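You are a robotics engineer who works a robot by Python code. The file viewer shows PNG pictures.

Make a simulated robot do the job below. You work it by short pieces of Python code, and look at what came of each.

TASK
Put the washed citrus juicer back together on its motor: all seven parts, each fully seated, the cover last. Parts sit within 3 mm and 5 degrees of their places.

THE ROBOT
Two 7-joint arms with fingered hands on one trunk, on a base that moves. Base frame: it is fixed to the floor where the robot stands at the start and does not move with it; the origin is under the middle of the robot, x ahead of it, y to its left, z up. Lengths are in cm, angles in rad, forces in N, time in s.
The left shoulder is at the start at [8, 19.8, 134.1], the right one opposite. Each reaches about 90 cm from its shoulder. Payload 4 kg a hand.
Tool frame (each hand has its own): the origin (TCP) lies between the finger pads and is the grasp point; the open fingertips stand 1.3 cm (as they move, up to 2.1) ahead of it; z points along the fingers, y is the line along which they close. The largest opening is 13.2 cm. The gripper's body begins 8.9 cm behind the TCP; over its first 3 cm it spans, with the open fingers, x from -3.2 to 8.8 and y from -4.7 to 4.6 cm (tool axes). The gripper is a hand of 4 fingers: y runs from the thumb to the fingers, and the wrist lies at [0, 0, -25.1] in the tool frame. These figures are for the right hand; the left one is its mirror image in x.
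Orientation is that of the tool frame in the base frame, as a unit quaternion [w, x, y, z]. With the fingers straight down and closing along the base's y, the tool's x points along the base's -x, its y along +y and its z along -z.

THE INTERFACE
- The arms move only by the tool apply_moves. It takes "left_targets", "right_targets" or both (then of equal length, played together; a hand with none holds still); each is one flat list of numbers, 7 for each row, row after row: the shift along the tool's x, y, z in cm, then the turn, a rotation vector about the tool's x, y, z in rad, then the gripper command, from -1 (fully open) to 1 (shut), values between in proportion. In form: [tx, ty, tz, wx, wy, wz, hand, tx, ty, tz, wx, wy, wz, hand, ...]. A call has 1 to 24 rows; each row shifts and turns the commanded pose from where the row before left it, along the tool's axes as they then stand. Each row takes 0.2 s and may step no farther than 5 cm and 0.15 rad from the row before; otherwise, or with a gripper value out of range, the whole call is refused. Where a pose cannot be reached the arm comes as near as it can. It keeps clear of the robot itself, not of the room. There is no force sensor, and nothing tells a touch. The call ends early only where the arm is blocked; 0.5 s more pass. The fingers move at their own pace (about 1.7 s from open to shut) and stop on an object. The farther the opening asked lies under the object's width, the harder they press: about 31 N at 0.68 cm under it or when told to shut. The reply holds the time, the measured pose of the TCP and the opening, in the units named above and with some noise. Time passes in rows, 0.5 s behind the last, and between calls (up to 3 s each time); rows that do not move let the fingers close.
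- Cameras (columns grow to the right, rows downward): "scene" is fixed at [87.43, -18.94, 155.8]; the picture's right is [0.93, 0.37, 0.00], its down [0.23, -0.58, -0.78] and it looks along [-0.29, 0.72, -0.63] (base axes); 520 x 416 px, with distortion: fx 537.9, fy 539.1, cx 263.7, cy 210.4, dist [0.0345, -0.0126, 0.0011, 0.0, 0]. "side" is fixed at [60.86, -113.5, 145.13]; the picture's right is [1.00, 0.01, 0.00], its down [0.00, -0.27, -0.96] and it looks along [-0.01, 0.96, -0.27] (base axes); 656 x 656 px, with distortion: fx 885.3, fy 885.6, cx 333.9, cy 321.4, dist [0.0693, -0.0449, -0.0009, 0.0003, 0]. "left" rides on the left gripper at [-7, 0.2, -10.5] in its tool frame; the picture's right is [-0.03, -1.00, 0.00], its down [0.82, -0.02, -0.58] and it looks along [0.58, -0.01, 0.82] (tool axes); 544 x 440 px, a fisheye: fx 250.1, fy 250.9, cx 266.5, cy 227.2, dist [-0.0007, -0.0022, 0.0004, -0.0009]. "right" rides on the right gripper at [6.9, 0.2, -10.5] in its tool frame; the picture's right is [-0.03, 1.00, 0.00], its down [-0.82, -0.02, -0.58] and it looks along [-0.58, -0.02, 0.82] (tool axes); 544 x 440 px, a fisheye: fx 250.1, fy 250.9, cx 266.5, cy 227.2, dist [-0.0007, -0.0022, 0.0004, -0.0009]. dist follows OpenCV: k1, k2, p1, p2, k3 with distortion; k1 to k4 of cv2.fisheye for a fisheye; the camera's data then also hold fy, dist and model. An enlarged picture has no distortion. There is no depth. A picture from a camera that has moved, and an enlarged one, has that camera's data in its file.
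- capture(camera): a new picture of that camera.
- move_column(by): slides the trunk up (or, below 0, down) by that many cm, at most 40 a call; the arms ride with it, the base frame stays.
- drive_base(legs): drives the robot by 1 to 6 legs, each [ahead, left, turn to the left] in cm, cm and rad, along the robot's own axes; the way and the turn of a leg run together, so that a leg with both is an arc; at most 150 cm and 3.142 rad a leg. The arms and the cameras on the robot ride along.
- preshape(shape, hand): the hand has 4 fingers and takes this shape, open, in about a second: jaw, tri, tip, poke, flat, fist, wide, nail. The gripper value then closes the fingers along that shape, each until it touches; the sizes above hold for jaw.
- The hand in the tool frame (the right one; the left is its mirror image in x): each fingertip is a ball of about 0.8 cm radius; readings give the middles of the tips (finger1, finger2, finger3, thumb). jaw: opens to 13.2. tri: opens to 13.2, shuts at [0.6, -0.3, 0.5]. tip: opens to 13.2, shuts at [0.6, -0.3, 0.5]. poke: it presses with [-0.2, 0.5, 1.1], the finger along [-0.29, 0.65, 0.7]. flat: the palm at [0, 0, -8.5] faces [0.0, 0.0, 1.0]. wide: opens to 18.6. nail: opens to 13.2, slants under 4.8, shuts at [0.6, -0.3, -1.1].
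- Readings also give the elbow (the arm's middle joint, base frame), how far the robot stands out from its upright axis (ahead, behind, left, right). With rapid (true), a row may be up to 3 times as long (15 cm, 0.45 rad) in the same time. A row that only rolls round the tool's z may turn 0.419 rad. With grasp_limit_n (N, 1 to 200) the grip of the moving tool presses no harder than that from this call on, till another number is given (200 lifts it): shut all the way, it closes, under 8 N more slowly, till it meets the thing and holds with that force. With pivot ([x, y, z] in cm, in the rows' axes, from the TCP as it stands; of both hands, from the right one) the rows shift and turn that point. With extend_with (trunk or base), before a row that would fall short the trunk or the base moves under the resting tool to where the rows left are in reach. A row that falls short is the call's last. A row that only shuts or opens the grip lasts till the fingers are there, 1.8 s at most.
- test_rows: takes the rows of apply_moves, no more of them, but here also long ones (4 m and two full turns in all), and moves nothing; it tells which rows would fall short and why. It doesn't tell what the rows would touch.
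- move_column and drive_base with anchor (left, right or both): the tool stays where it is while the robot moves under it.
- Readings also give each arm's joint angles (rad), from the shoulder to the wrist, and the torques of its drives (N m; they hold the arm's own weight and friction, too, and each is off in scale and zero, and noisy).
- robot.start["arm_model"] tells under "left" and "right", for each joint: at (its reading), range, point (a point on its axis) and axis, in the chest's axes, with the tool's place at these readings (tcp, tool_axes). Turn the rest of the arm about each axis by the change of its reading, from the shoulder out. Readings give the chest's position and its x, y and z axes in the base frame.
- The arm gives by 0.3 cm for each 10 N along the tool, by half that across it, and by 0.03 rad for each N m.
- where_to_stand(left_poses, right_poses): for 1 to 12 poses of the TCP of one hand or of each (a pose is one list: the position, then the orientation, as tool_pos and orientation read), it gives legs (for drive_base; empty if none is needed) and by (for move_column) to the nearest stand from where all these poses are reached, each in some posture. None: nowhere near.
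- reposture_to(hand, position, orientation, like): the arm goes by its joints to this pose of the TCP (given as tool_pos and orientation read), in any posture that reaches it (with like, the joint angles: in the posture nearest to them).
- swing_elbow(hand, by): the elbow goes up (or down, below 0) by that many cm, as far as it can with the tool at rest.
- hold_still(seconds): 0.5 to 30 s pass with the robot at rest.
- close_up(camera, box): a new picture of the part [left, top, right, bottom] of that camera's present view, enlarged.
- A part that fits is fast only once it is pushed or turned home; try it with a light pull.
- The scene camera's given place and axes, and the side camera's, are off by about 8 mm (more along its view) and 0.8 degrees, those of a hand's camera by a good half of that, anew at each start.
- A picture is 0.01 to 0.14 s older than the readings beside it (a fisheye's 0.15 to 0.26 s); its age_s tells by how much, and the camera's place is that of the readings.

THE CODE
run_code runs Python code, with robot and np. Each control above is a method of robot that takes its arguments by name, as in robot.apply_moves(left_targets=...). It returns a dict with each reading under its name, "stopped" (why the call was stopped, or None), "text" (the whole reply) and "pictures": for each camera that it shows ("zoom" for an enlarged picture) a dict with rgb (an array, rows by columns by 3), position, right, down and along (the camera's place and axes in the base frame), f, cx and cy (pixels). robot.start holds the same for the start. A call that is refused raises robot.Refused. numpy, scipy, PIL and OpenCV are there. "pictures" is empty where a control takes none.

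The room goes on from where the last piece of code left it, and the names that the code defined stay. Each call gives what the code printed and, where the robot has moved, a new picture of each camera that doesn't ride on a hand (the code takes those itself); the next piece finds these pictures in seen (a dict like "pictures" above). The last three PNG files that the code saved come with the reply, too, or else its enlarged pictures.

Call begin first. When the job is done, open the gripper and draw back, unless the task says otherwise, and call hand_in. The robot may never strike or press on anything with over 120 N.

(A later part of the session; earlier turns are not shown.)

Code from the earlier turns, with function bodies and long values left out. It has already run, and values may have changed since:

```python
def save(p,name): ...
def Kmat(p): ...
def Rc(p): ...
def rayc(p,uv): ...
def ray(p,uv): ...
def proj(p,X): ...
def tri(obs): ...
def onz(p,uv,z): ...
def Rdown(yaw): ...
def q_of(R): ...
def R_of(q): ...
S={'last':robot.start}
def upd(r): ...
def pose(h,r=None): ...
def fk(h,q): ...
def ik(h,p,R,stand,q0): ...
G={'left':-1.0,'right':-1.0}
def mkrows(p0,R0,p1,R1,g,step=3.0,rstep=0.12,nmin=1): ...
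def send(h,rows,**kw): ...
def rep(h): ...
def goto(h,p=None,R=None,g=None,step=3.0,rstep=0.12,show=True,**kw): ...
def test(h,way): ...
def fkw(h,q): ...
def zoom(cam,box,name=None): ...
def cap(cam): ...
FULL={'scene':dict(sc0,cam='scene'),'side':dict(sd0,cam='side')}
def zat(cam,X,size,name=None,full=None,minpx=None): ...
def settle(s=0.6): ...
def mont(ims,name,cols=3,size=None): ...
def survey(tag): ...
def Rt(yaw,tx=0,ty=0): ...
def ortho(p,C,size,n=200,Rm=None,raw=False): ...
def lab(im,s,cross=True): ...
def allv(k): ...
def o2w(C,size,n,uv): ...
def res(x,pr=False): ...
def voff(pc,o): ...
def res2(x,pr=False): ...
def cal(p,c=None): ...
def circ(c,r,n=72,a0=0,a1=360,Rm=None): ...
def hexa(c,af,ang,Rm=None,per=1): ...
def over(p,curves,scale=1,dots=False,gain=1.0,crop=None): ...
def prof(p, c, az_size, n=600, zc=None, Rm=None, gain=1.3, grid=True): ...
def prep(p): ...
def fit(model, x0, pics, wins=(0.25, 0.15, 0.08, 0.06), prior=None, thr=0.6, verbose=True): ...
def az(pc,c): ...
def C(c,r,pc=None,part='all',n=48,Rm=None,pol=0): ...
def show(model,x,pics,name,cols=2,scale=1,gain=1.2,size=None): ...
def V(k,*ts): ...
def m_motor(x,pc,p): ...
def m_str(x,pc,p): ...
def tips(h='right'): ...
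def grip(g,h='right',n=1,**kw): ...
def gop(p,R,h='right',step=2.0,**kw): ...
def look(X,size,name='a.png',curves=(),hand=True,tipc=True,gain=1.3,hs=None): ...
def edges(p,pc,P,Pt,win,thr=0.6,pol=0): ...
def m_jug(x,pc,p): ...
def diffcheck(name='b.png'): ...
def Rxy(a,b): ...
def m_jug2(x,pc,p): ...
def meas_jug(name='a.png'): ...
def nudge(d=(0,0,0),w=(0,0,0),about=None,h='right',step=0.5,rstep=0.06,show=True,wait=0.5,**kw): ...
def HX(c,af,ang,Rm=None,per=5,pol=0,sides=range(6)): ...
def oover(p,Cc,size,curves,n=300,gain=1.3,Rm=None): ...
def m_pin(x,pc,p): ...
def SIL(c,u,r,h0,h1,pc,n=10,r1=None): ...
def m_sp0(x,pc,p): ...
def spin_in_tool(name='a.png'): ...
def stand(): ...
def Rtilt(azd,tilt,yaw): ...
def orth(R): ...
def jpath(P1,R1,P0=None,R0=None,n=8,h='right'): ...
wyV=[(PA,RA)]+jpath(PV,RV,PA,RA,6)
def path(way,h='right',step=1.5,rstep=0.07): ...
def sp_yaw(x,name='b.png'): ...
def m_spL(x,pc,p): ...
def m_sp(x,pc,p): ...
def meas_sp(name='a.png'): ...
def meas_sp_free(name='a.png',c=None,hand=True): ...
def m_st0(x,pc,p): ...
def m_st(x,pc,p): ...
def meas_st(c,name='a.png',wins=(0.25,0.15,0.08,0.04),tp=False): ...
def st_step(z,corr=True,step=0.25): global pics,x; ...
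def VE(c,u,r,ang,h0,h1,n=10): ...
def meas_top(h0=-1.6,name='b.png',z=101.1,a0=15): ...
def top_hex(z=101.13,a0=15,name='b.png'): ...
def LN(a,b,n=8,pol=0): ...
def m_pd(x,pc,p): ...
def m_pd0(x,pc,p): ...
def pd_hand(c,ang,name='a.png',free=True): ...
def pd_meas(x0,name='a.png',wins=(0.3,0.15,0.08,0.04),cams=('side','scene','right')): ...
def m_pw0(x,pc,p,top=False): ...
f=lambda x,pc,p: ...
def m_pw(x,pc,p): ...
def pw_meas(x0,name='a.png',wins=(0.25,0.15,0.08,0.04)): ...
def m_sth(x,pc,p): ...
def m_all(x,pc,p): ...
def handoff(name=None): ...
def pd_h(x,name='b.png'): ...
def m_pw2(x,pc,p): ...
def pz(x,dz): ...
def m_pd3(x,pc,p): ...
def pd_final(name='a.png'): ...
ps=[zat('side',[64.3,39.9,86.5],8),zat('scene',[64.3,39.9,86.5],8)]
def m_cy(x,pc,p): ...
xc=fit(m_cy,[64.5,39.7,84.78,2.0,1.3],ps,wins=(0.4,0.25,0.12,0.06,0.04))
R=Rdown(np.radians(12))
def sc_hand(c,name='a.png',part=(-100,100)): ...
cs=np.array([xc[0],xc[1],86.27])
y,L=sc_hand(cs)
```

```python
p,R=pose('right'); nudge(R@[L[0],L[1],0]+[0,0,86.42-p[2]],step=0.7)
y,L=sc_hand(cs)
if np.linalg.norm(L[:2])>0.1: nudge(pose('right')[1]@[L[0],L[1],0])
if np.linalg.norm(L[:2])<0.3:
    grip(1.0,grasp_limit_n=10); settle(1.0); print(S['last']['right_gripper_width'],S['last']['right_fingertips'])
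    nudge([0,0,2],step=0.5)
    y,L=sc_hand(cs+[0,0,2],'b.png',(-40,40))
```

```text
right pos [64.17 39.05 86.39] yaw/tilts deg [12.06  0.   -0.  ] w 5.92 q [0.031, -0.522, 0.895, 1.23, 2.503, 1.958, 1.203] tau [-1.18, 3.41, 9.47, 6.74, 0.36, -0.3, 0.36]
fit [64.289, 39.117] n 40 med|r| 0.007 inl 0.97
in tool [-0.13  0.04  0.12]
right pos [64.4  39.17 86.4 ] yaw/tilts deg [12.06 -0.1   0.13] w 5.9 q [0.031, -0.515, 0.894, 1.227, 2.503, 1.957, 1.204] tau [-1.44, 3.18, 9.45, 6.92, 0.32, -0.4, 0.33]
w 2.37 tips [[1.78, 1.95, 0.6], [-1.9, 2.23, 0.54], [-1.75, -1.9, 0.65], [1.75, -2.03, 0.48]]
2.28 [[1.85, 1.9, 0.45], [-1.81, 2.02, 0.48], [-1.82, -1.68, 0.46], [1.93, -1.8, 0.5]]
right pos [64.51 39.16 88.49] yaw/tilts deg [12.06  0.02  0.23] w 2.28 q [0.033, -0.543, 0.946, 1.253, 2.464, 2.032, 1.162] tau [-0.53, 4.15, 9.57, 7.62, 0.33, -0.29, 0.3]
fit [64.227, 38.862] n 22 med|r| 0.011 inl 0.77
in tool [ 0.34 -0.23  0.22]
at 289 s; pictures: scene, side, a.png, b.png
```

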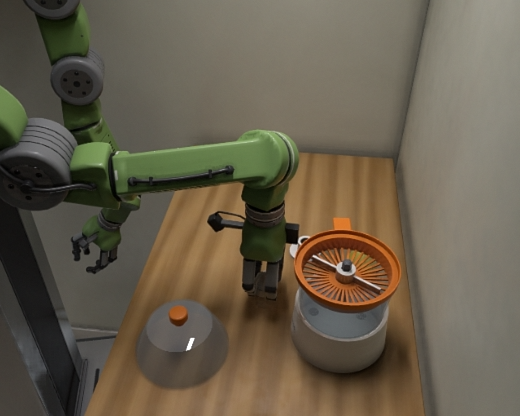

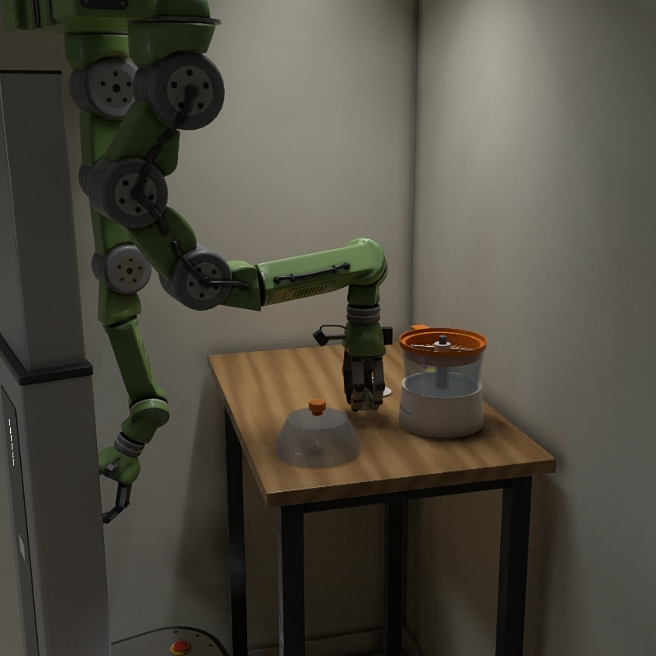

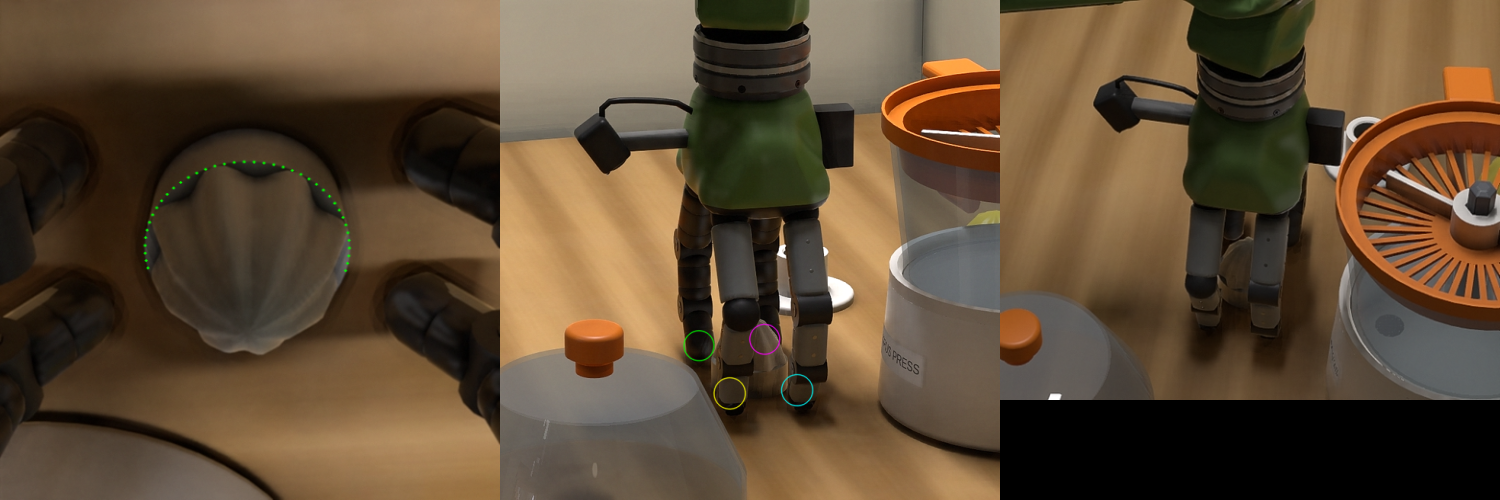

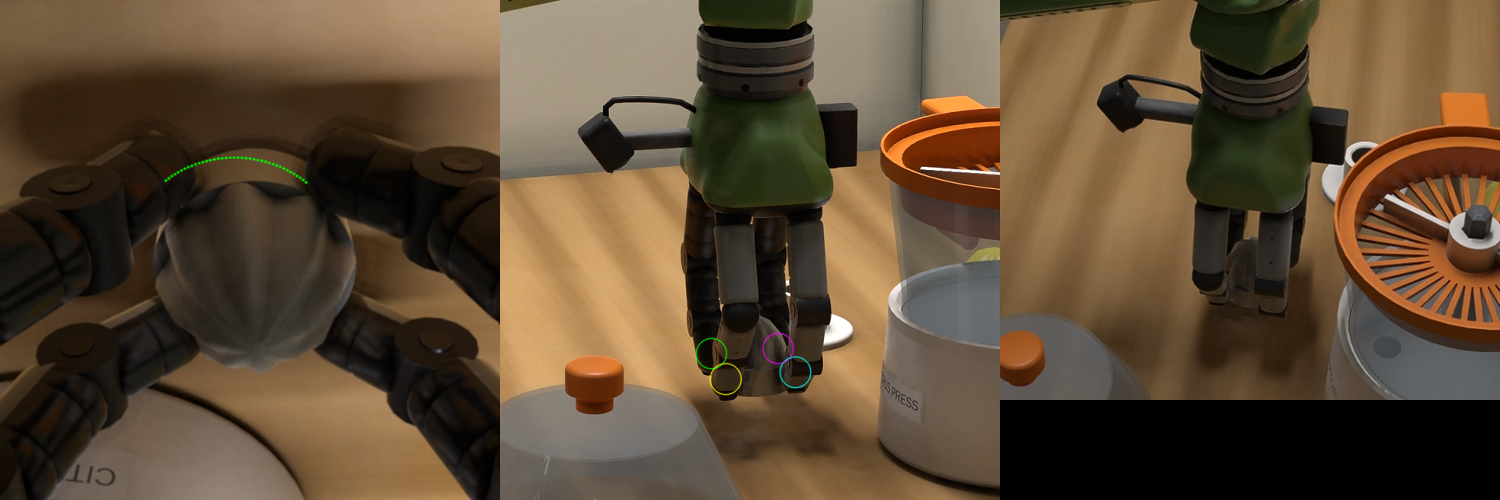

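```python
p,R=pose('right')
path([(p+[-1,0,6],R),([63,41,103],R)],step=1.5)
t=test('right',wyV)
if 'every row' in t['text']:
    path(wyV)
    p,R=pose('right'); b=p+R@[0,0.1,1.6]
    a=zat('side',b,6)
    mont([np.clip(a['rgb']*1.5,0,255).astype(np.uint8),oover(a,b,6,[],n=500,gain=2.0,Rm=R)],'a.png',2,500)
```

```text
right pos [ 62.86  41.2  102.94] yaw/tilts deg [12.06  0.02  0.23] w 2.24 q [-0.044, -0.738, 1.419, 1.283, 2.103, 2.569, 0.88] tau [-0.96, 3.52, 11.22, 7.71, 0.44, -0.44, 0.42]
every row is in reach
right fingertips at the last pose, as now bent (base frame): [[65.4, 28.3, 110.1], [68.7, 29.8, 110.0], [69.2, 28.6, 113.6], [65.9, 27.1, 113.6]]
right pos [ 67.04  29.06 112.08] yaw/tilts deg [  8.81 -22.57 -68.41] w 2.08 q [-0.372, -0.749, 1.536, 0.873, 0.695, 2.779, 0.424] tau [-1.22, 3.23, 11.84, 7.07, -1.06, -1.45, 0.32]
at 298 s; pictures: scene, side, a.png
```

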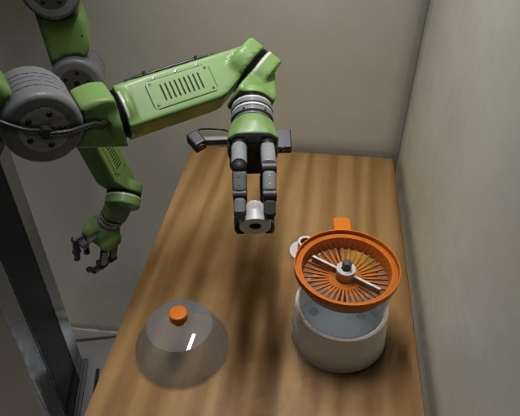

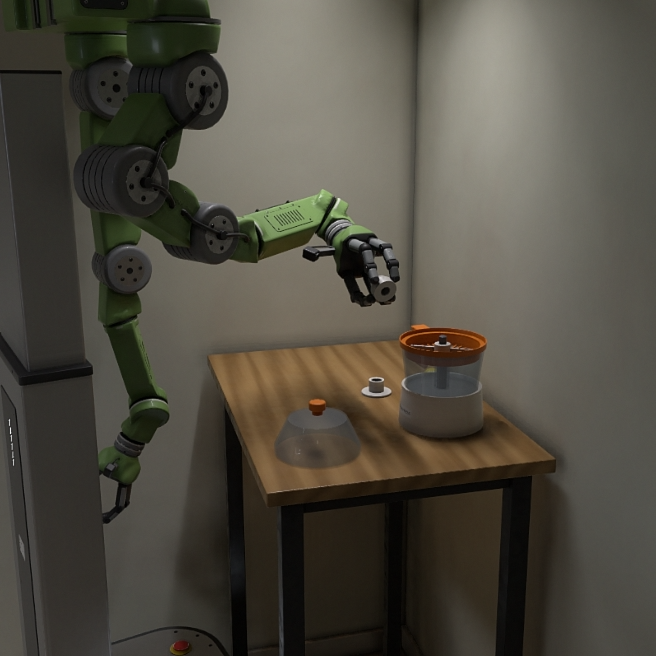

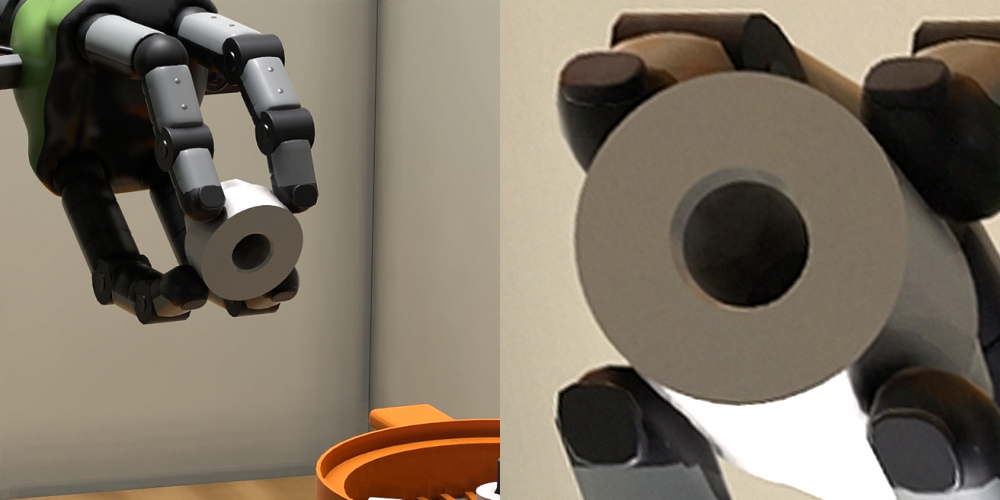

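```python
def avgz(cam,X,size,n=4):
    ps=[zat(cam,X,size) for i in range(n)]; q=dict(ps[0]); q['rgb']=np.mean([k['rgb'].astype(np.float32) for k in ps],0); return q
a=avgz('side',b,6); s_=avgz('scene',b,6)
def m_bot(x,pc,p,r=2.0,rh=0.84):
    Rm=R@Rxy(x[3],x[4]); c=x[:3]
    return [(circ(c,r,48,0,352.5,Rm),circ(c,r,48,0.5,353,Rm),0),(circ(c,rh,24,0,345,Rm),circ(c,rh,24,0.5,345.5,Rm),0)]
xb=fit(m_bot,list(b)+[0,0],[a,s_],wins=(0.3,0.15,0.08,0.04)); print('in tool',R.T@(xb[:3]-p),np.degrees(xb[3:5]))
SCB=R.T@(xb[:3]-p)
g=lambda q:(255*np.clip(ortho(q,xb[:3],3,450,Rm=Rc(q)@np.diag([1,-1,-1]))/110,0,1)**0.7).astype(np.uint8)
mont([g(a),g(s_),oover(s_,xb[:3],6,[k[0] for k in m_bot(xb,0,0)],450,Rm=Rc(s_)@np.diag([1,-1,-1]))],'a.png',3)
```

```text
fit [67.718, 27.582, 111.359, 0.002, 0.001] n 143 med|r| 0.010 inl 0.92
in tool [-0.02  0.13  1.77] [0.14 0.08]
at 298 s; pictures: a.png
```

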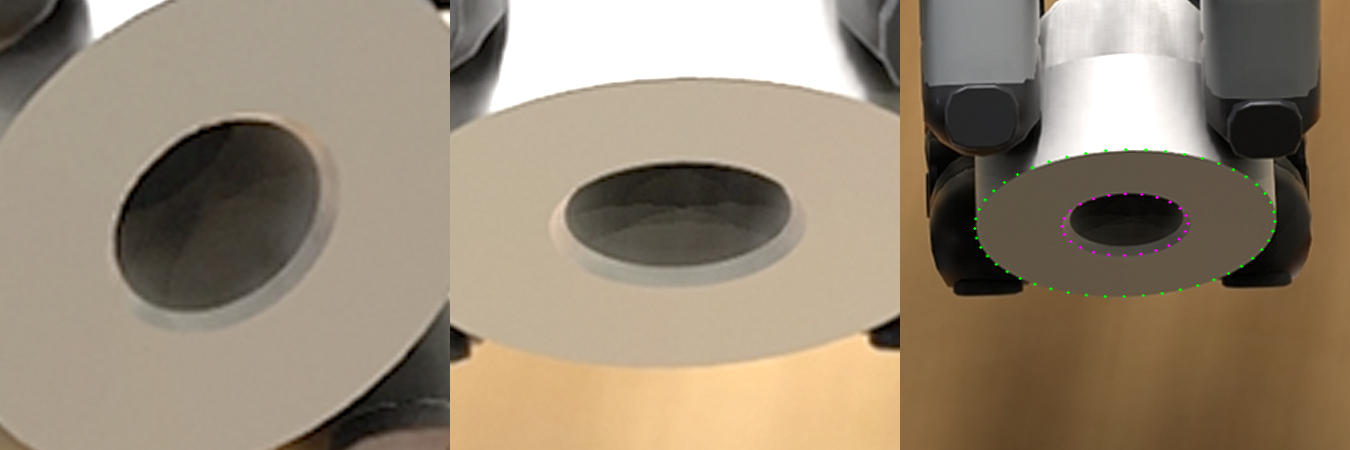

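```python
path(wyV[::-1][1:])
R=Rdown(np.radians(4)); AXS=np.array([78.354,36.397]); tg=np.array([AXS[0],AXS[1],102.2])-R@SCB
wy=[([70,44,107],Rdown(np.radians(12))),([tg[0],tg[1],106],R)]
t=test('right',wy)
def m_sc(x,pc,p,r=2.0,h=1.445,A=28):
    c=np.array(x[:3]); Rm=Rxy(x[3],x[4]); u=Rm[:,2]; a0=YW[0]-90
    arc=lambda cc:(circ(cc,r,24,a0-A,a0+A,Rm),circ(cc,r,24,a0-A+0.5,a0+A+0.5,Rm),0)
    return [arc(c),arc(c+u*h)]
YW=[4]
def sc_meas(c,name='a.png',wins=(0.2,0.12,0.06,0.04)):
    p,R=pose('right'); pics=[zat(k,np.array(c)+[0,0,0.5],9) for k in ('side','scene')]
    f=lambda y,pc,q:m_sc(list(y)+[0,0],pc,q)
    x=fit(f,c,pics,wins=wins); show(f,x,pics,name,2,gain=1.4,size=600); print('in tool',R.T@(x[:3]-p),'err',x[:2]-AXS); return x,pics
if 'every row' in t['text']:
    path(wy,step=2); gop(tg,R,step=0.7)
    p,R=pose('right'); x,pics=sc_meas(p+R@SCB); o=handoff(); print('by hand camera',p+R@SCB+o[:3])
```

```text
right pos [ 66.13  48.68 107.02] yaw/tilts deg [19.81  0.13  0.09] w 2.09 q [-0.166, -0.407, 1.435, 0.993, 1.97, 2.728, 0.73] tau [-1.09, 5.42, 11.9, 6.74, 0.27, -0.29, 0.33]
every row is in reach
right fingertips at the last pose, as now bent (base frame): [[76.4, 38.1, 105.5], [80.0, 38.5, 105.5], [80.3, 34.8, 105.5], [76.7, 34.6, 105.5]]
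right pos [ 78.2   36.29 106.1 ] yaw/tilts deg [ 4.36 -0.23  0.01] w 2.14 q [0.237, -0.169, 1.321, 0.808, 2.114, 2.555, 0.745] tau [-0.89, 7.7, 11.96, 6.97, 0.32, -0.27, 0.38]
right pos [ 78.18  36.23 104.11] yaw/tilts deg [ 4.24 -0.   -0.11] w 2.11 q [0.241, -0.161, 1.246, 0.843, 2.154, 2.503, 0.784] tau [-1.12, 8.43, 12.49, 7.32, 0.29, -0.22, 0.37]
fit [78.362, 36.226, 102.387] n 94 med|r| 0.005 inl 0.96
in tool [-0.18 -0.01  1.72] err [ 0.01 -0.17]
fit [78.346, 36.405, 100.586] n 156 med|r| 0.017 inl 0.69
by hand camera [ 78.21  36.33 102.4 ]
at 311 s; pictures: scene, side, a.png
```

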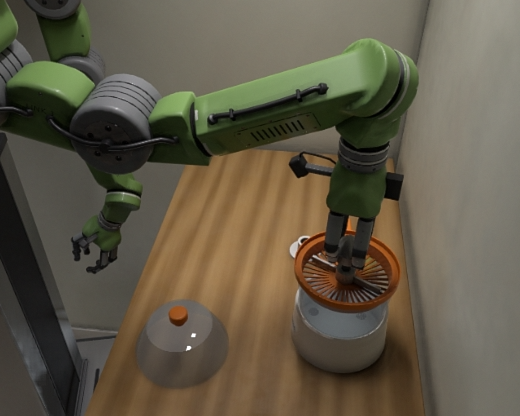

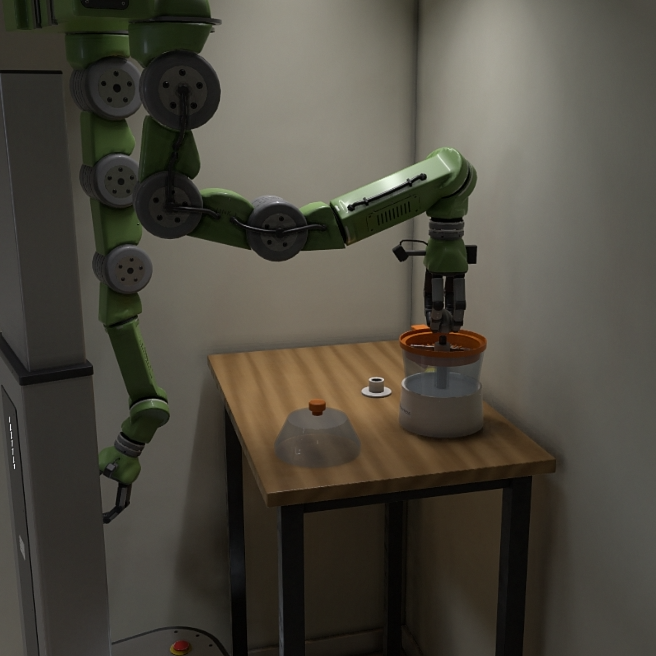

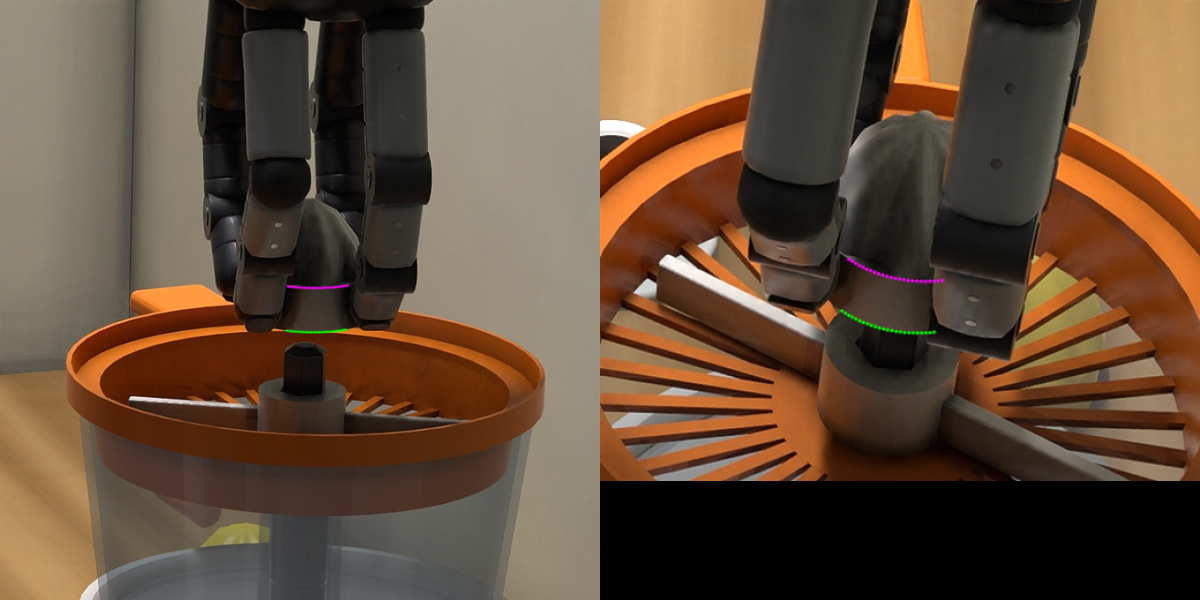

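```python
def sc_h(x,name='b.png',r=2.0,h=1.445,A=35,size=7):
    o=handoff(); q=avgz('right',x[:3]+[0,0,1],size,2); q['off']=o
    f=lambda y,pc,p:[C([y[0],y[1],x[2]+h],r,pc,(-A,A),24),C([y[0],y[1],x[2]],r,pc,(-A*0.75,A*0.75),24),C([y[0],y[1],x[2]+h],r,pc,(70,95),10),C([y[0],y[1],x[2]+h],r,pc,(-95,-70),10)]
    y=fit(f,x[:2],[q],wins=(0.2,0.15,0.08,0.04)); show(f,y,[q],name,1,gain=1.8,size=544); return y
y=sc_h(x)
```

```text
fit [78.347, 36.405, 100.588] n 155 med|r| 0.016 inl 0.68
fit [78.412, 36.283] n 68 med|r| 0.006 inl 1.00
at 311 s; pictures: b.png
```

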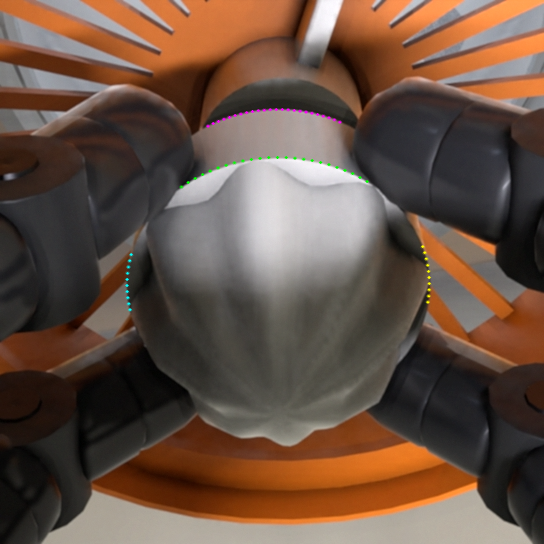

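```python
d=np.array([-0.02,0.14,-0.8]); nudge(d,step=0.3); x,pics=sc_meas(x+d); y=sc_h(x)
e=AXS-(x[:2]+y)/2; print('e',e)
if np.linalg.norm(e)<0.15:
    d=np.r_[e*0.7,-0.8]; nudge(d,step=0.15); x,pics=sc_meas(x+d)
    if x[2]<100.95:
        d=np.r_[(AXS-x[:2])*0.5,100.05-x[2]]; nudge(d,step=0.15); x,pics=sc_meas(x+d); y=sc_h(x)
```

```text
right pos [ 78.26  36.31 103.14] yaw/tilts deg [ 4.24 -0.   -0.11] w 2.14 q [0.236, -0.154, 1.211, 0.859, 2.175, 2.475, 0.808] tau [-0.64, 8.7, 12.4, 6.83, 0.34, -0.29, 0.32]
fit [78.335, 36.408, 101.492] n 94 med|r| 0.004 inl 0.98
in tool [-0.08  0.1   1.65] err [-0.02  0.01]
fit [78.357, 36.573, 100.534] n 157 med|r| 0.016 inl 0.68
fit [78.377, 36.36] n 68 med|r| 0.007 inl 1.00
e [-0.    0.01]
right pos [ 78.2   36.38 102.37] yaw/tilts deg [ 4.24 -0.   -0.11] w 2.1 q [0.237, -0.15, 1.185, 0.871, 2.192, 2.454, 0.824] tau [-1.57, 7.32, 11.93, 7.07, 0.39, -0.13, 0.31]
fit [78.378, 36.374, 100.749] n 96 med|r| 0.005 inl 0.94
in tool [-0.18 -0.02  1.62] err [ 0.02 -0.02]
right pos [ 78.24  36.37 101.71] yaw/tilts deg [ 4.24 -0.   -0.11] w 2.14 q [0.236, -0.147, 1.157, 0.883, 2.21, 2.431, 0.843] tau [-0.53, 8.24, 12.31, 6.26, 0.44, -0.2, 0.4]
fit [78.345, 36.405, 100.032] n 96 med|r| 0.004 inl 0.96
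in tool [-0.11  0.03  1.68] err [-0.01  0.01]
fit [78.336, 36.578, 100.642] n 155 med|r| 0.013 inl 0.72
fit [78.347, 36.42] n 68 med|r| 0.005 inl 1.00
at 316 s; pictures: scene, side, a.png, b.png
```

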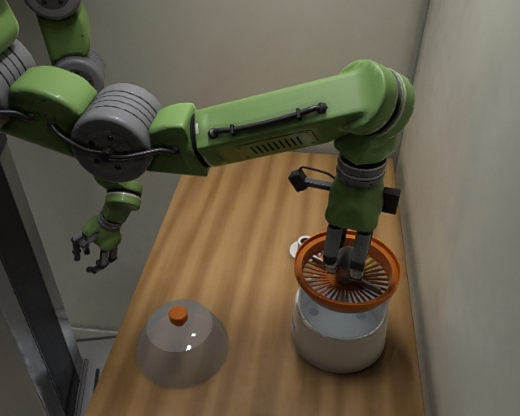

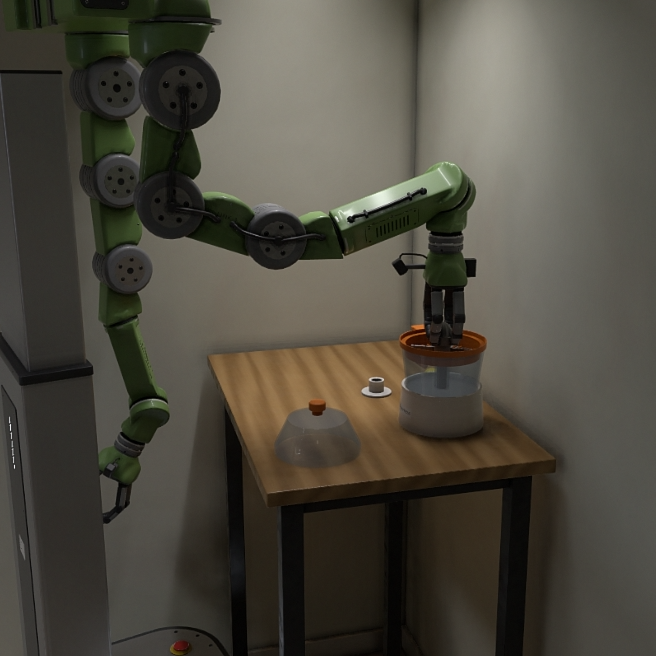

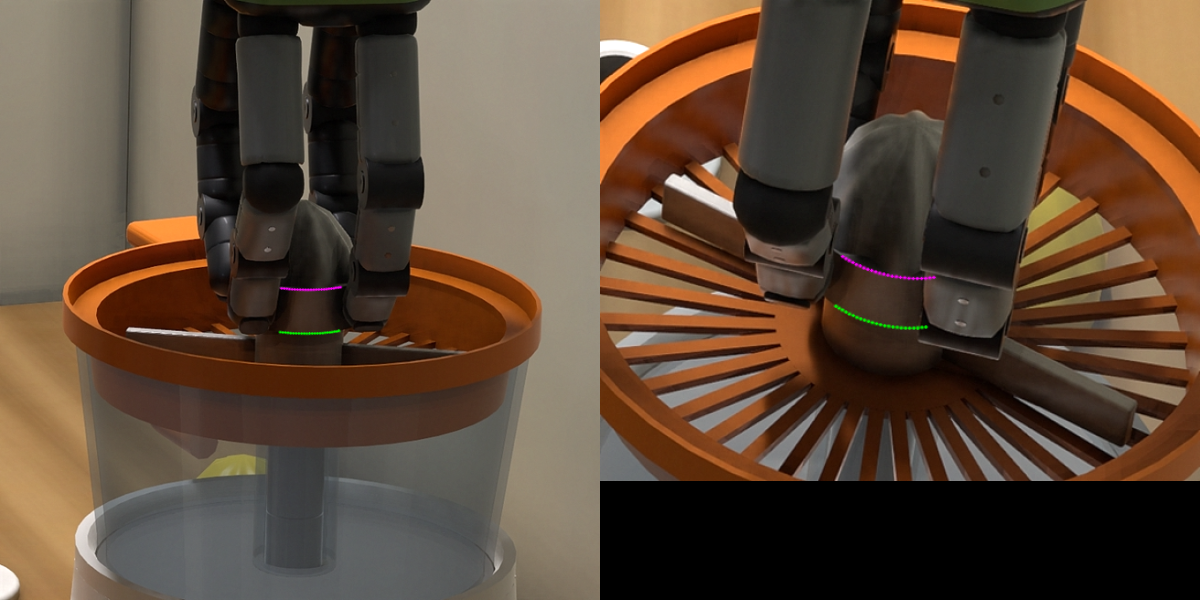

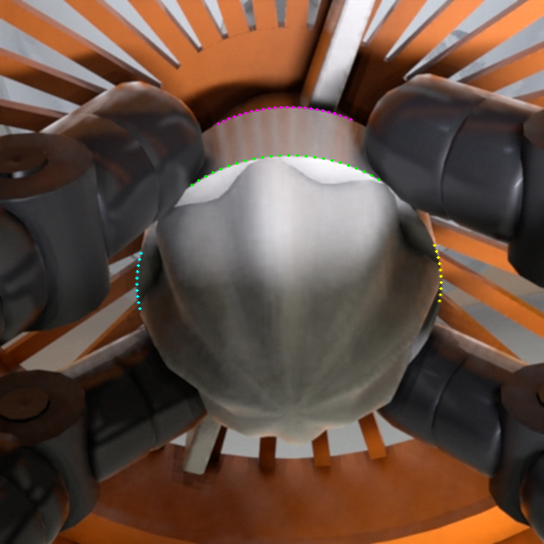

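```python
for i in range(2):
    nudge([0,0,-0.16],step=0.08); x,pics=sc_meas(x-[0,0,0.08])
nudge([0,0,0.08],show=False,wait=0)
grip(0.15); settle(0.5)
nudge([0,0,5.5],step=0.8,show=False)
goto('right',[70,48,108],Rdown(np.radians(0)),step=2); settle()
ps=[zat(k,[78.35,36.4,101],9) for k in ('side','scene')]
def m_cy2(x,pc,p,r=2.0,h=1.445):
    Rm=Rxy(x[3],x[4]); u=Rm[:,2]; c=np.array(x[:3])
    return [C(c,r,pc,(-80,80),24,Rm),C(c+u*h,r,pc,(-100,100),30,Rm)]+SIL(c,u,r,0.2,h-0.2,pc,8)
xSC=fit(m_cy2,[78.35,36.4,99.9,0,0],ps,wins=(0.2,0.12,0.06,0.04)); show(m_cy2,xSC,ps,'a.png',2,size=560)
```

```text
right pos [ 78.28  36.37 101.44] yaw/tilts deg [ 4.24 -0.   -0.11] w 2.08 q [0.237, -0.147, 1.154, 0.885, 2.211, 2.426, 0.845] tau [-1.21, 8.14, 11.8, 7.37, 0.37, -0.27, 0.42]
fit [78.375, 36.39, 99.906] n 96 med|r| 0.006 inl 0.94
in tool [-0.1   0.02  1.53] err [ 0.02 -0.01]
right pos [ 78.29  36.36 101.42] yaw/tilts deg [ 4.24 -0.   -0.11] w 2.2 q [0.237, -0.147, 1.15, 0.887, 2.213, 2.424, 0.846] tau [-0.84, 7.25, 11.02, 5.51, 0.4, -0.1, 0.31]
fit [78.357, 36.376, 99.962] n 96 med|r| 0.005 inl 0.95
in tool [-0.07  0.01  1.46] err [ 0.   -0.02]
w 5.53 tips [[1.88, 3.64, 0.56], [-1.83, 3.5, 0.44], [-1.75, -3.61, 0.51], [1.91, -3.54, 0.47]]
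right pos [ 70.11  48.04 107.96] yaw/tilts deg [-0.11  0.34  0.  ] w 5.56 q [-0.093, -0.281, 1.445, 0.838, 2.014, 2.677, 1.049] tau [-1.17, 7.47, 12.98, 6.49, 0.39, -0.28, 0.29]
fit [78.375, 36.353, 99.961, 0.002, -0.001] n 139 med|r| 0.004 inl 0.99
at 327 s; pictures: scene, side, a.png
```

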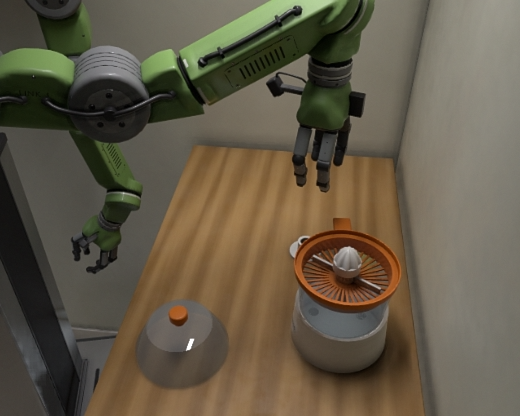

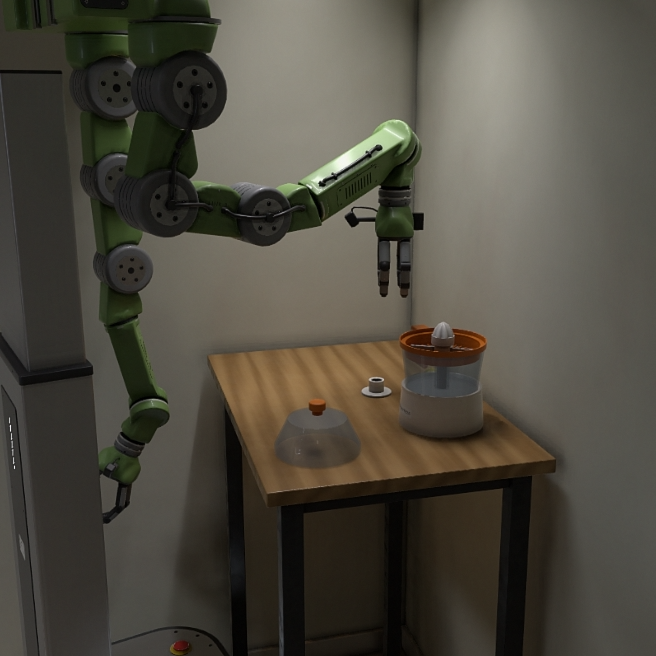

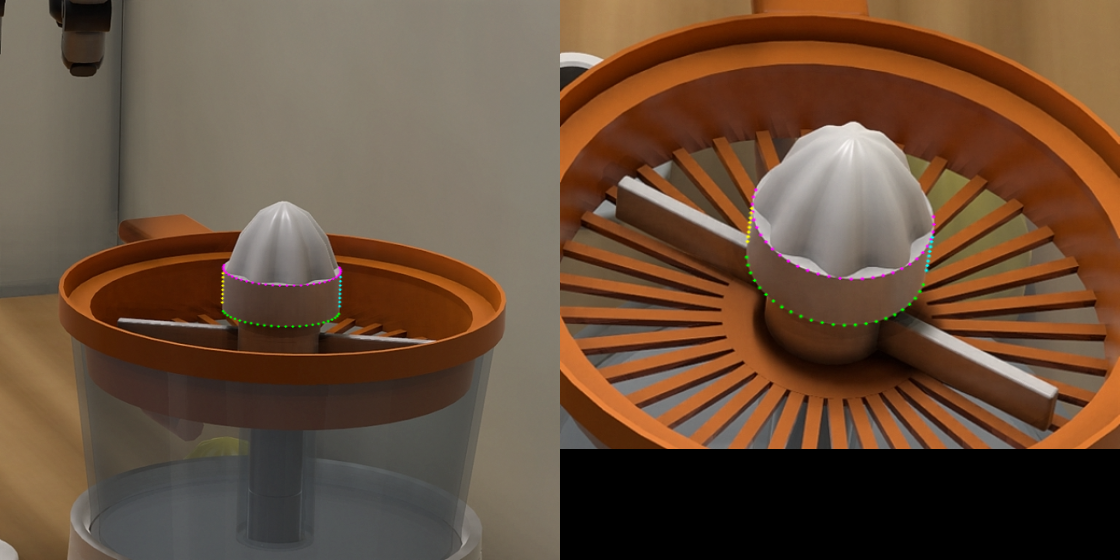

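```python
YL=np.array([0.5,0.5,-1.0])
def m_bg(x,pc,p):
    c=np.array([x[0],x[1],84.8]); u=np.array([0,0,1.])
    return [C(c,x[2],pc,(-70,70),24,pol=YL),C(c+u*x[3],x[2],pc,(-60,60),24,pol=1)]
pb=V('big','v0','v1','v2','v3','v8','v9','v10')
xg=fit(m_bg,[78.3,51.5,2.95,1.4],pb,wins=(0.4,0.25,0.12,0.06)); show(m_bg,xg,[pb[0],pb[2],pb[5]],'a.png',3,size=400)
qb=zat('right',[78.3,51.5,86],9)
xg2=fit(lambda y,pc,p:m_bg([y[0],y[1],xg[2],xg[3]],pc,p),xg[:2],[qb],wins=(0.3,0.12,0.06))
o=[]
for t_,pp in allv('big'):
    pass
mont([over(qb,[k[0] for k in m_bg(list(xg2)+list(xg[2:]),cal(qb),qb)],dots=True),lab(ortho(zat('scene',[76,44,100.7],16),[76,45,100.7],12,480),'z100.7 c76,45 40px/cm')],'b.png',2,480)
```

```text
fit [78.317, 51.403, 2.863, 1.774] n 293 med|r| 0.014 inl 0.83
fit [78.214, 51.369] n 48 med|r| 0.006 inl 0.94
at 327 s; pictures: a.png, b.png
```

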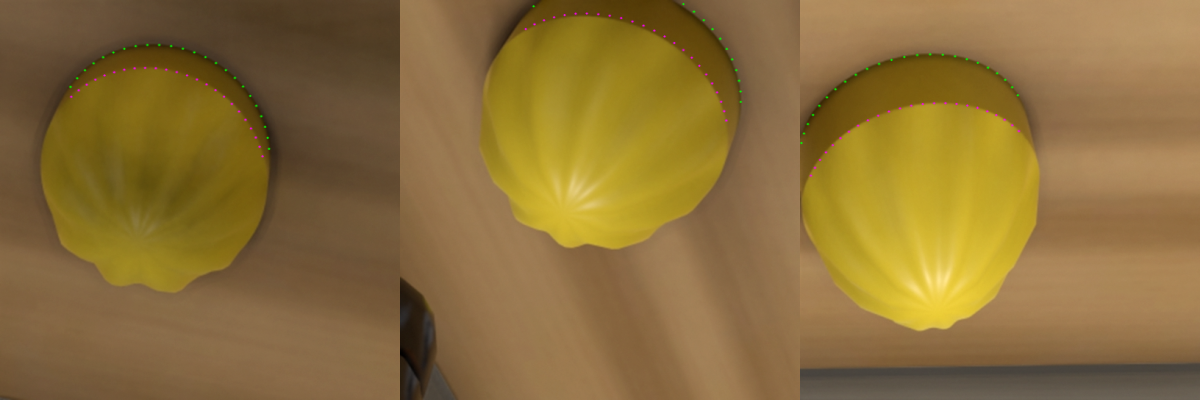

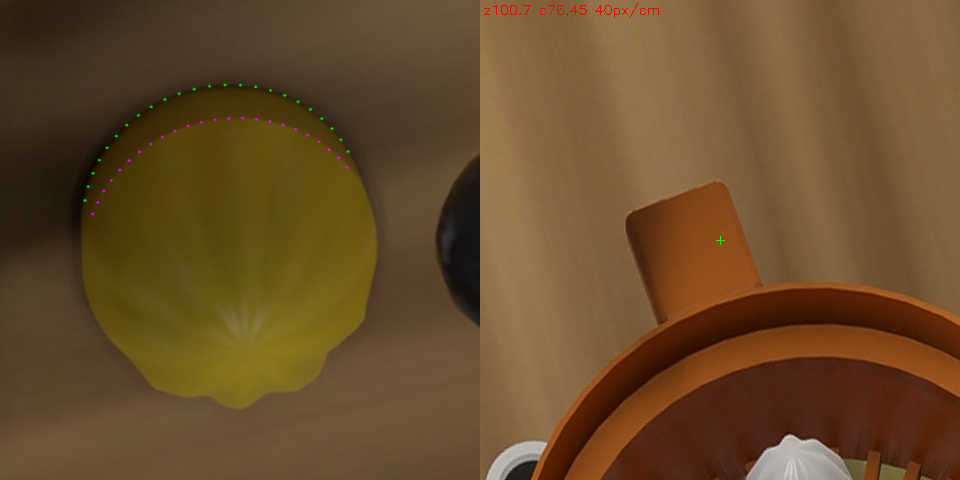

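```python
BG=np.array([78.3,51.4]); st=stand(); q0=np.array(S['last']['right_joint angles'])
for cz in (143,138,135,132):
    for P in ([78.3,54,106],[78.3,54,86.5],[78.3,51.4,86.5]):
        q,e,pts=ik('right',P,Rdown(np.radians(-85)),(st[0],st[1],st[2],cz),np.array([0,0.2,0.8,0.9,2.3,2.2,2.8])); print(cz,P,q,round(e,2),pts[3])
```

```text
143 [78.3, 54, 106] [-0.1   0.29  0.92  0.7   2.18  2.46  2.71] 0.0 [ 53.81  36.72 124.33]
143 [78.3, 54, 86.5] [-0.08  0.66 -0.21  1.11  2.54  1.91  3.  ] 1.56 [ 53.27  35.85 116.19]
143 [78.3, 51.4, 86.5] [-0.05  0.62 -0.21  1.16  2.53  1.91  3.  ] 0.25 [ 52.63  34.79 115.36]
138 [78.3, 54, 106] [-0.1   0.3   1.1   0.56  2.09  2.58  2.62] 0.0 [ 54.15  36.96 122.73]
138 [78.3, 54, 86.5] [-0.1   0.41  0.36  0.87  2.47  2.01  3.  ] 0.0 [ 53.22  36.3  113.13]
138 [78.3, 51.4, 86.5] [-0.06  0.28  0.56  0.79  2.48  2.    2.97] 0.0 [ 52.51  34.79 113.4 ]
135 [78.3, 54, 106] [-0.1   0.33  1.2   0.45  2.05  2.63  2.58] 0.0 [ 54.3   37.06 122.11]
135 [78.3, 54, 86.5] [-0.1   0.33  0.58  0.77  2.44  2.08  2.97] 0.0 [ 53.19  36.28 111.78]
135 [78.3, 51.4, 86.5] [-0.06  0.25  0.64  0.81  2.42  2.11  2.9 ] 0.0 [ 52.47  34.76 111.04]
132 [78.3, 54, 106] [-0.1   0.37  1.29  0.33  2.02  2.67  2.55] 0.0 [ 54.41  37.14 121.66]
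132 [78.3, 54, 86.5] [-0.1   0.31  0.66  0.78  2.37  2.19  2.9 ] 0.0 [ 53.24  36.32 109.58]
132 [78.3, 51.4, 86.5] [-0.06  0.23  0.72  0.82  2.35  2.22  2.84] 0.0 [ 52.56  34.82 108.91]
at 327 s; pictures: none, as the robot has not moved
```

```python
G['right']=-0.1
goto('right',[77,54,106],Rdown(np.radians(-40)),step=2)
r=upd(robot.move_column(by=-11,anchor='right')); print(r['chest position'],r['stopped']); rep('right')
RB=Rdown(np.radians(-85))
t=test('right',[([78.1,54,105],RB),([78.1,54,86.6],RB),([78.3,51.4,86.6],RB)])
if 'every row' in t['text']:
    gop(np.array([78.1,54,104]),RB); gop(np.array([78.1,54,93]),RB,step=1.2)
    ps=look([77,50,96],24,tipc=False,hs=14)
```

```text
right pos [ 77.16  53.92 105.95] yaw/tilts deg [-40.24   0.15  -0.07] w 7.2 q [-0.112, 0.234, 0.925, 0.791, 2.121, 2.546, 1.88] tau [-2.17, 10.38, 13.0, 7.6, 0.31, -0.22, 0.26]
[19.46, 37.76, 132.09] None
right pos [ 77.13  53.91 106.08] yaw/tilts deg [-40.13  -0.28  -0.23] w 7.2 q [-0.113, 0.305, 1.318, 0.428, 1.89, 2.808, 1.649] tau [-1.14, 11.39, 12.25, 6.25, 0.36, -0.13, 0.27]
every row is in reach
right fingertips at the last pose, as now bent (base frame): [[82.5, 53.7, 86.1], [82.8, 50.1, 86.1], [74.1, 49.3, 86.1], [73.7, 53.0, 86.1]]
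right pos [ 78.1   53.98 103.98] yaw/tilts deg [-84.73  -0.01  -0.16] w 7.2 q [-0.101, 0.321, 1.243, 0.442, 2.007, 2.679, 2.531] tau [-1.66, 11.37, 12.04, 7.86, 0.37, -0.33, 0.22]
right pos [78.04 53.97 92.99] yaw/tilts deg [-84.89  -0.08  -0.08] w 7.2 q [-0.101, 0.25, 0.925, 0.698, 2.244, 2.382, 2.77] tau [-0.99, 10.71, 12.26, 6.85, 0.48, -0.32, 0.38]
at 337 s; pictures: scene, side, a.png
```

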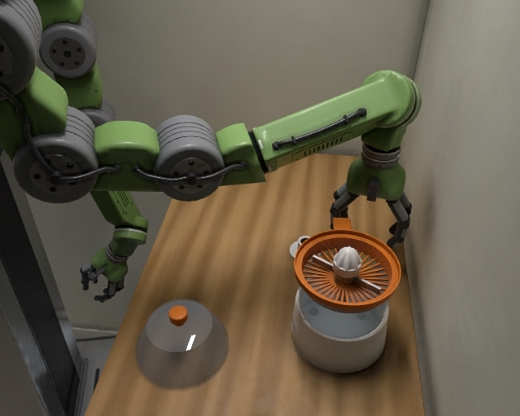

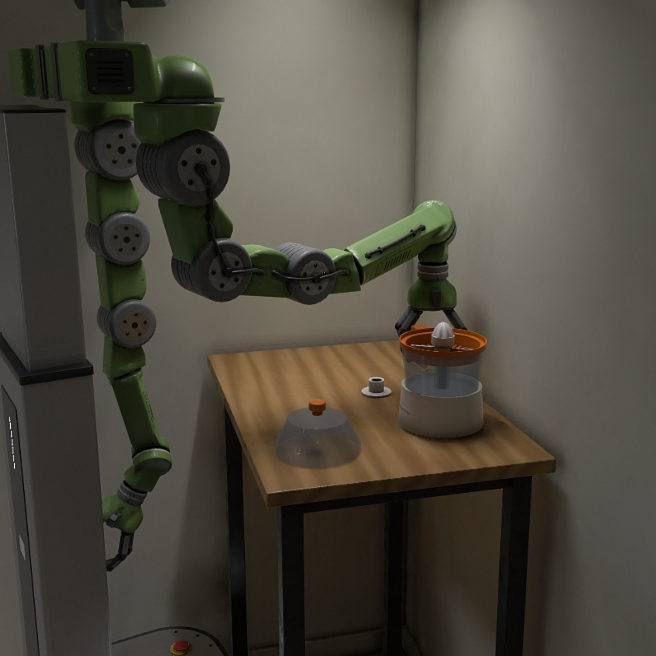

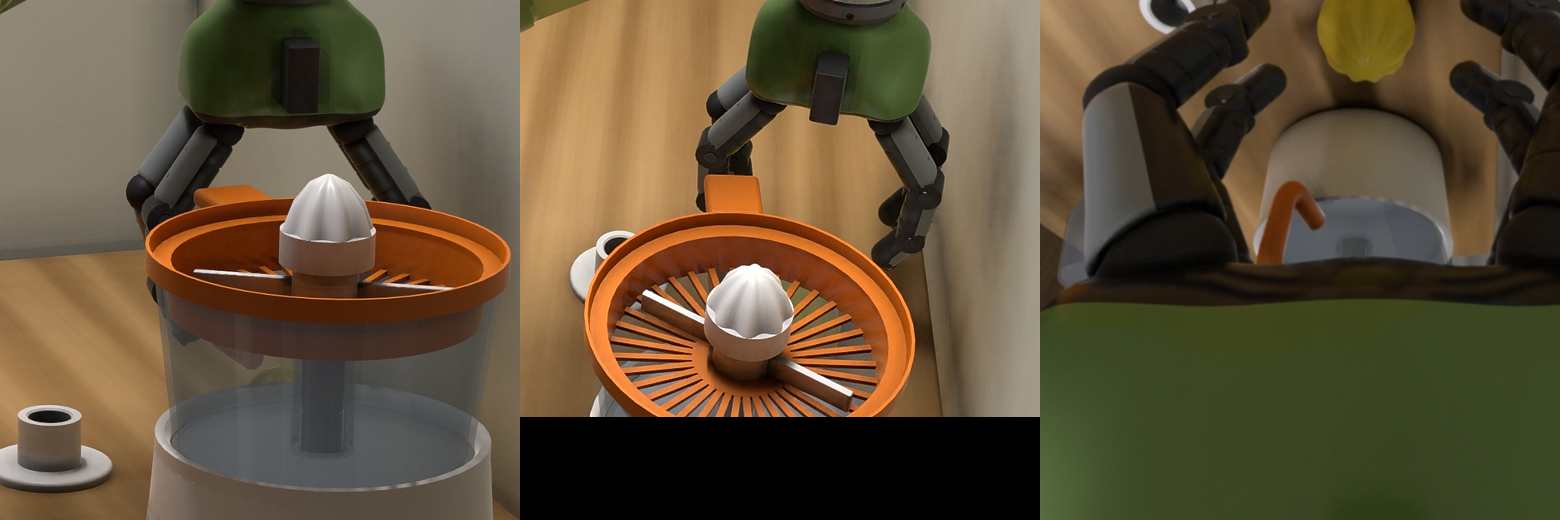

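```python
def bg_hand(c,name='a.png'):
    p,R=pose('right'); q=zat('right',np.array(c)+[0,0,1.5],10)
    f=lambda y,pc,p:[C([y[0],y[1],c[2]],2.865,pc,(-35,35),24,pol=YL),C([y[0],y[1],c[2]+1.775],2.865,pc,(-55,55),24,pol=1)]+SIL([y[0],y[1],c[2]],np.array([0,0,1.]),2.865,0.9,1.7,pc,6)
    y=fit(f,c[:2],[q],wins=(0.3,0.15,0.08,0.04)); L=R.T@(np.r_[y,c[2]]-p); print('in tool',L)
    a=zat('side',[77,48,99],14); s_=zat('scene',[77,48,99],16); mont([over(q,[k[0] for k in f(y,cal(q),q)],dots=True,gain=1.6),over(a,[],gain=1.4),s_],name,3,500); return y,L
gop(np.array([78.1,54,86.55]),RB,step=1.0)
y,L=bg_hand([78.3,51.4,84.8])
p,R=pose('right')
if np.linalg.norm(y-BG)<0.4:
    nudge((R@[L[0]*0.6,L[1],0])*[1,1,0],step=0.4); y,L=bg_hand([78.3,51.4,84.8],'b.png')
```

```text
right pos [78.11 54.03 86.5 ] yaw/tilts deg [-85.38   0.    -0.  ] w 7.2 q [-0.101, 0.274, 0.723, 0.756, 2.377, 2.18, 2.913] tau [-1.31, 10.94, 12.28, 7.24, 0.32, -0.28, 0.45]
fit [78.267, 51.421] n 56 med|r| 0.010 inl 0.80
in tool [-2.61 -0.05  1.7 ]
right pos [78.09 52.31 86.51] yaw/tilts deg [-85.38   0.    -0.  ] w 7.2 q [-0.075, 0.229, 0.756, 0.782, 2.365, 2.201, 2.873] tau [-1.56, 10.42, 12.1, 7.71, 0.42, -0.21, 0.41]
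fit [78.395, 51.377] n 58 med|r| 0.006 inl 0.86
in tool [-0.95  0.23  1.71]
at 342 s; pictures: scene, side, a.png, b.png
```

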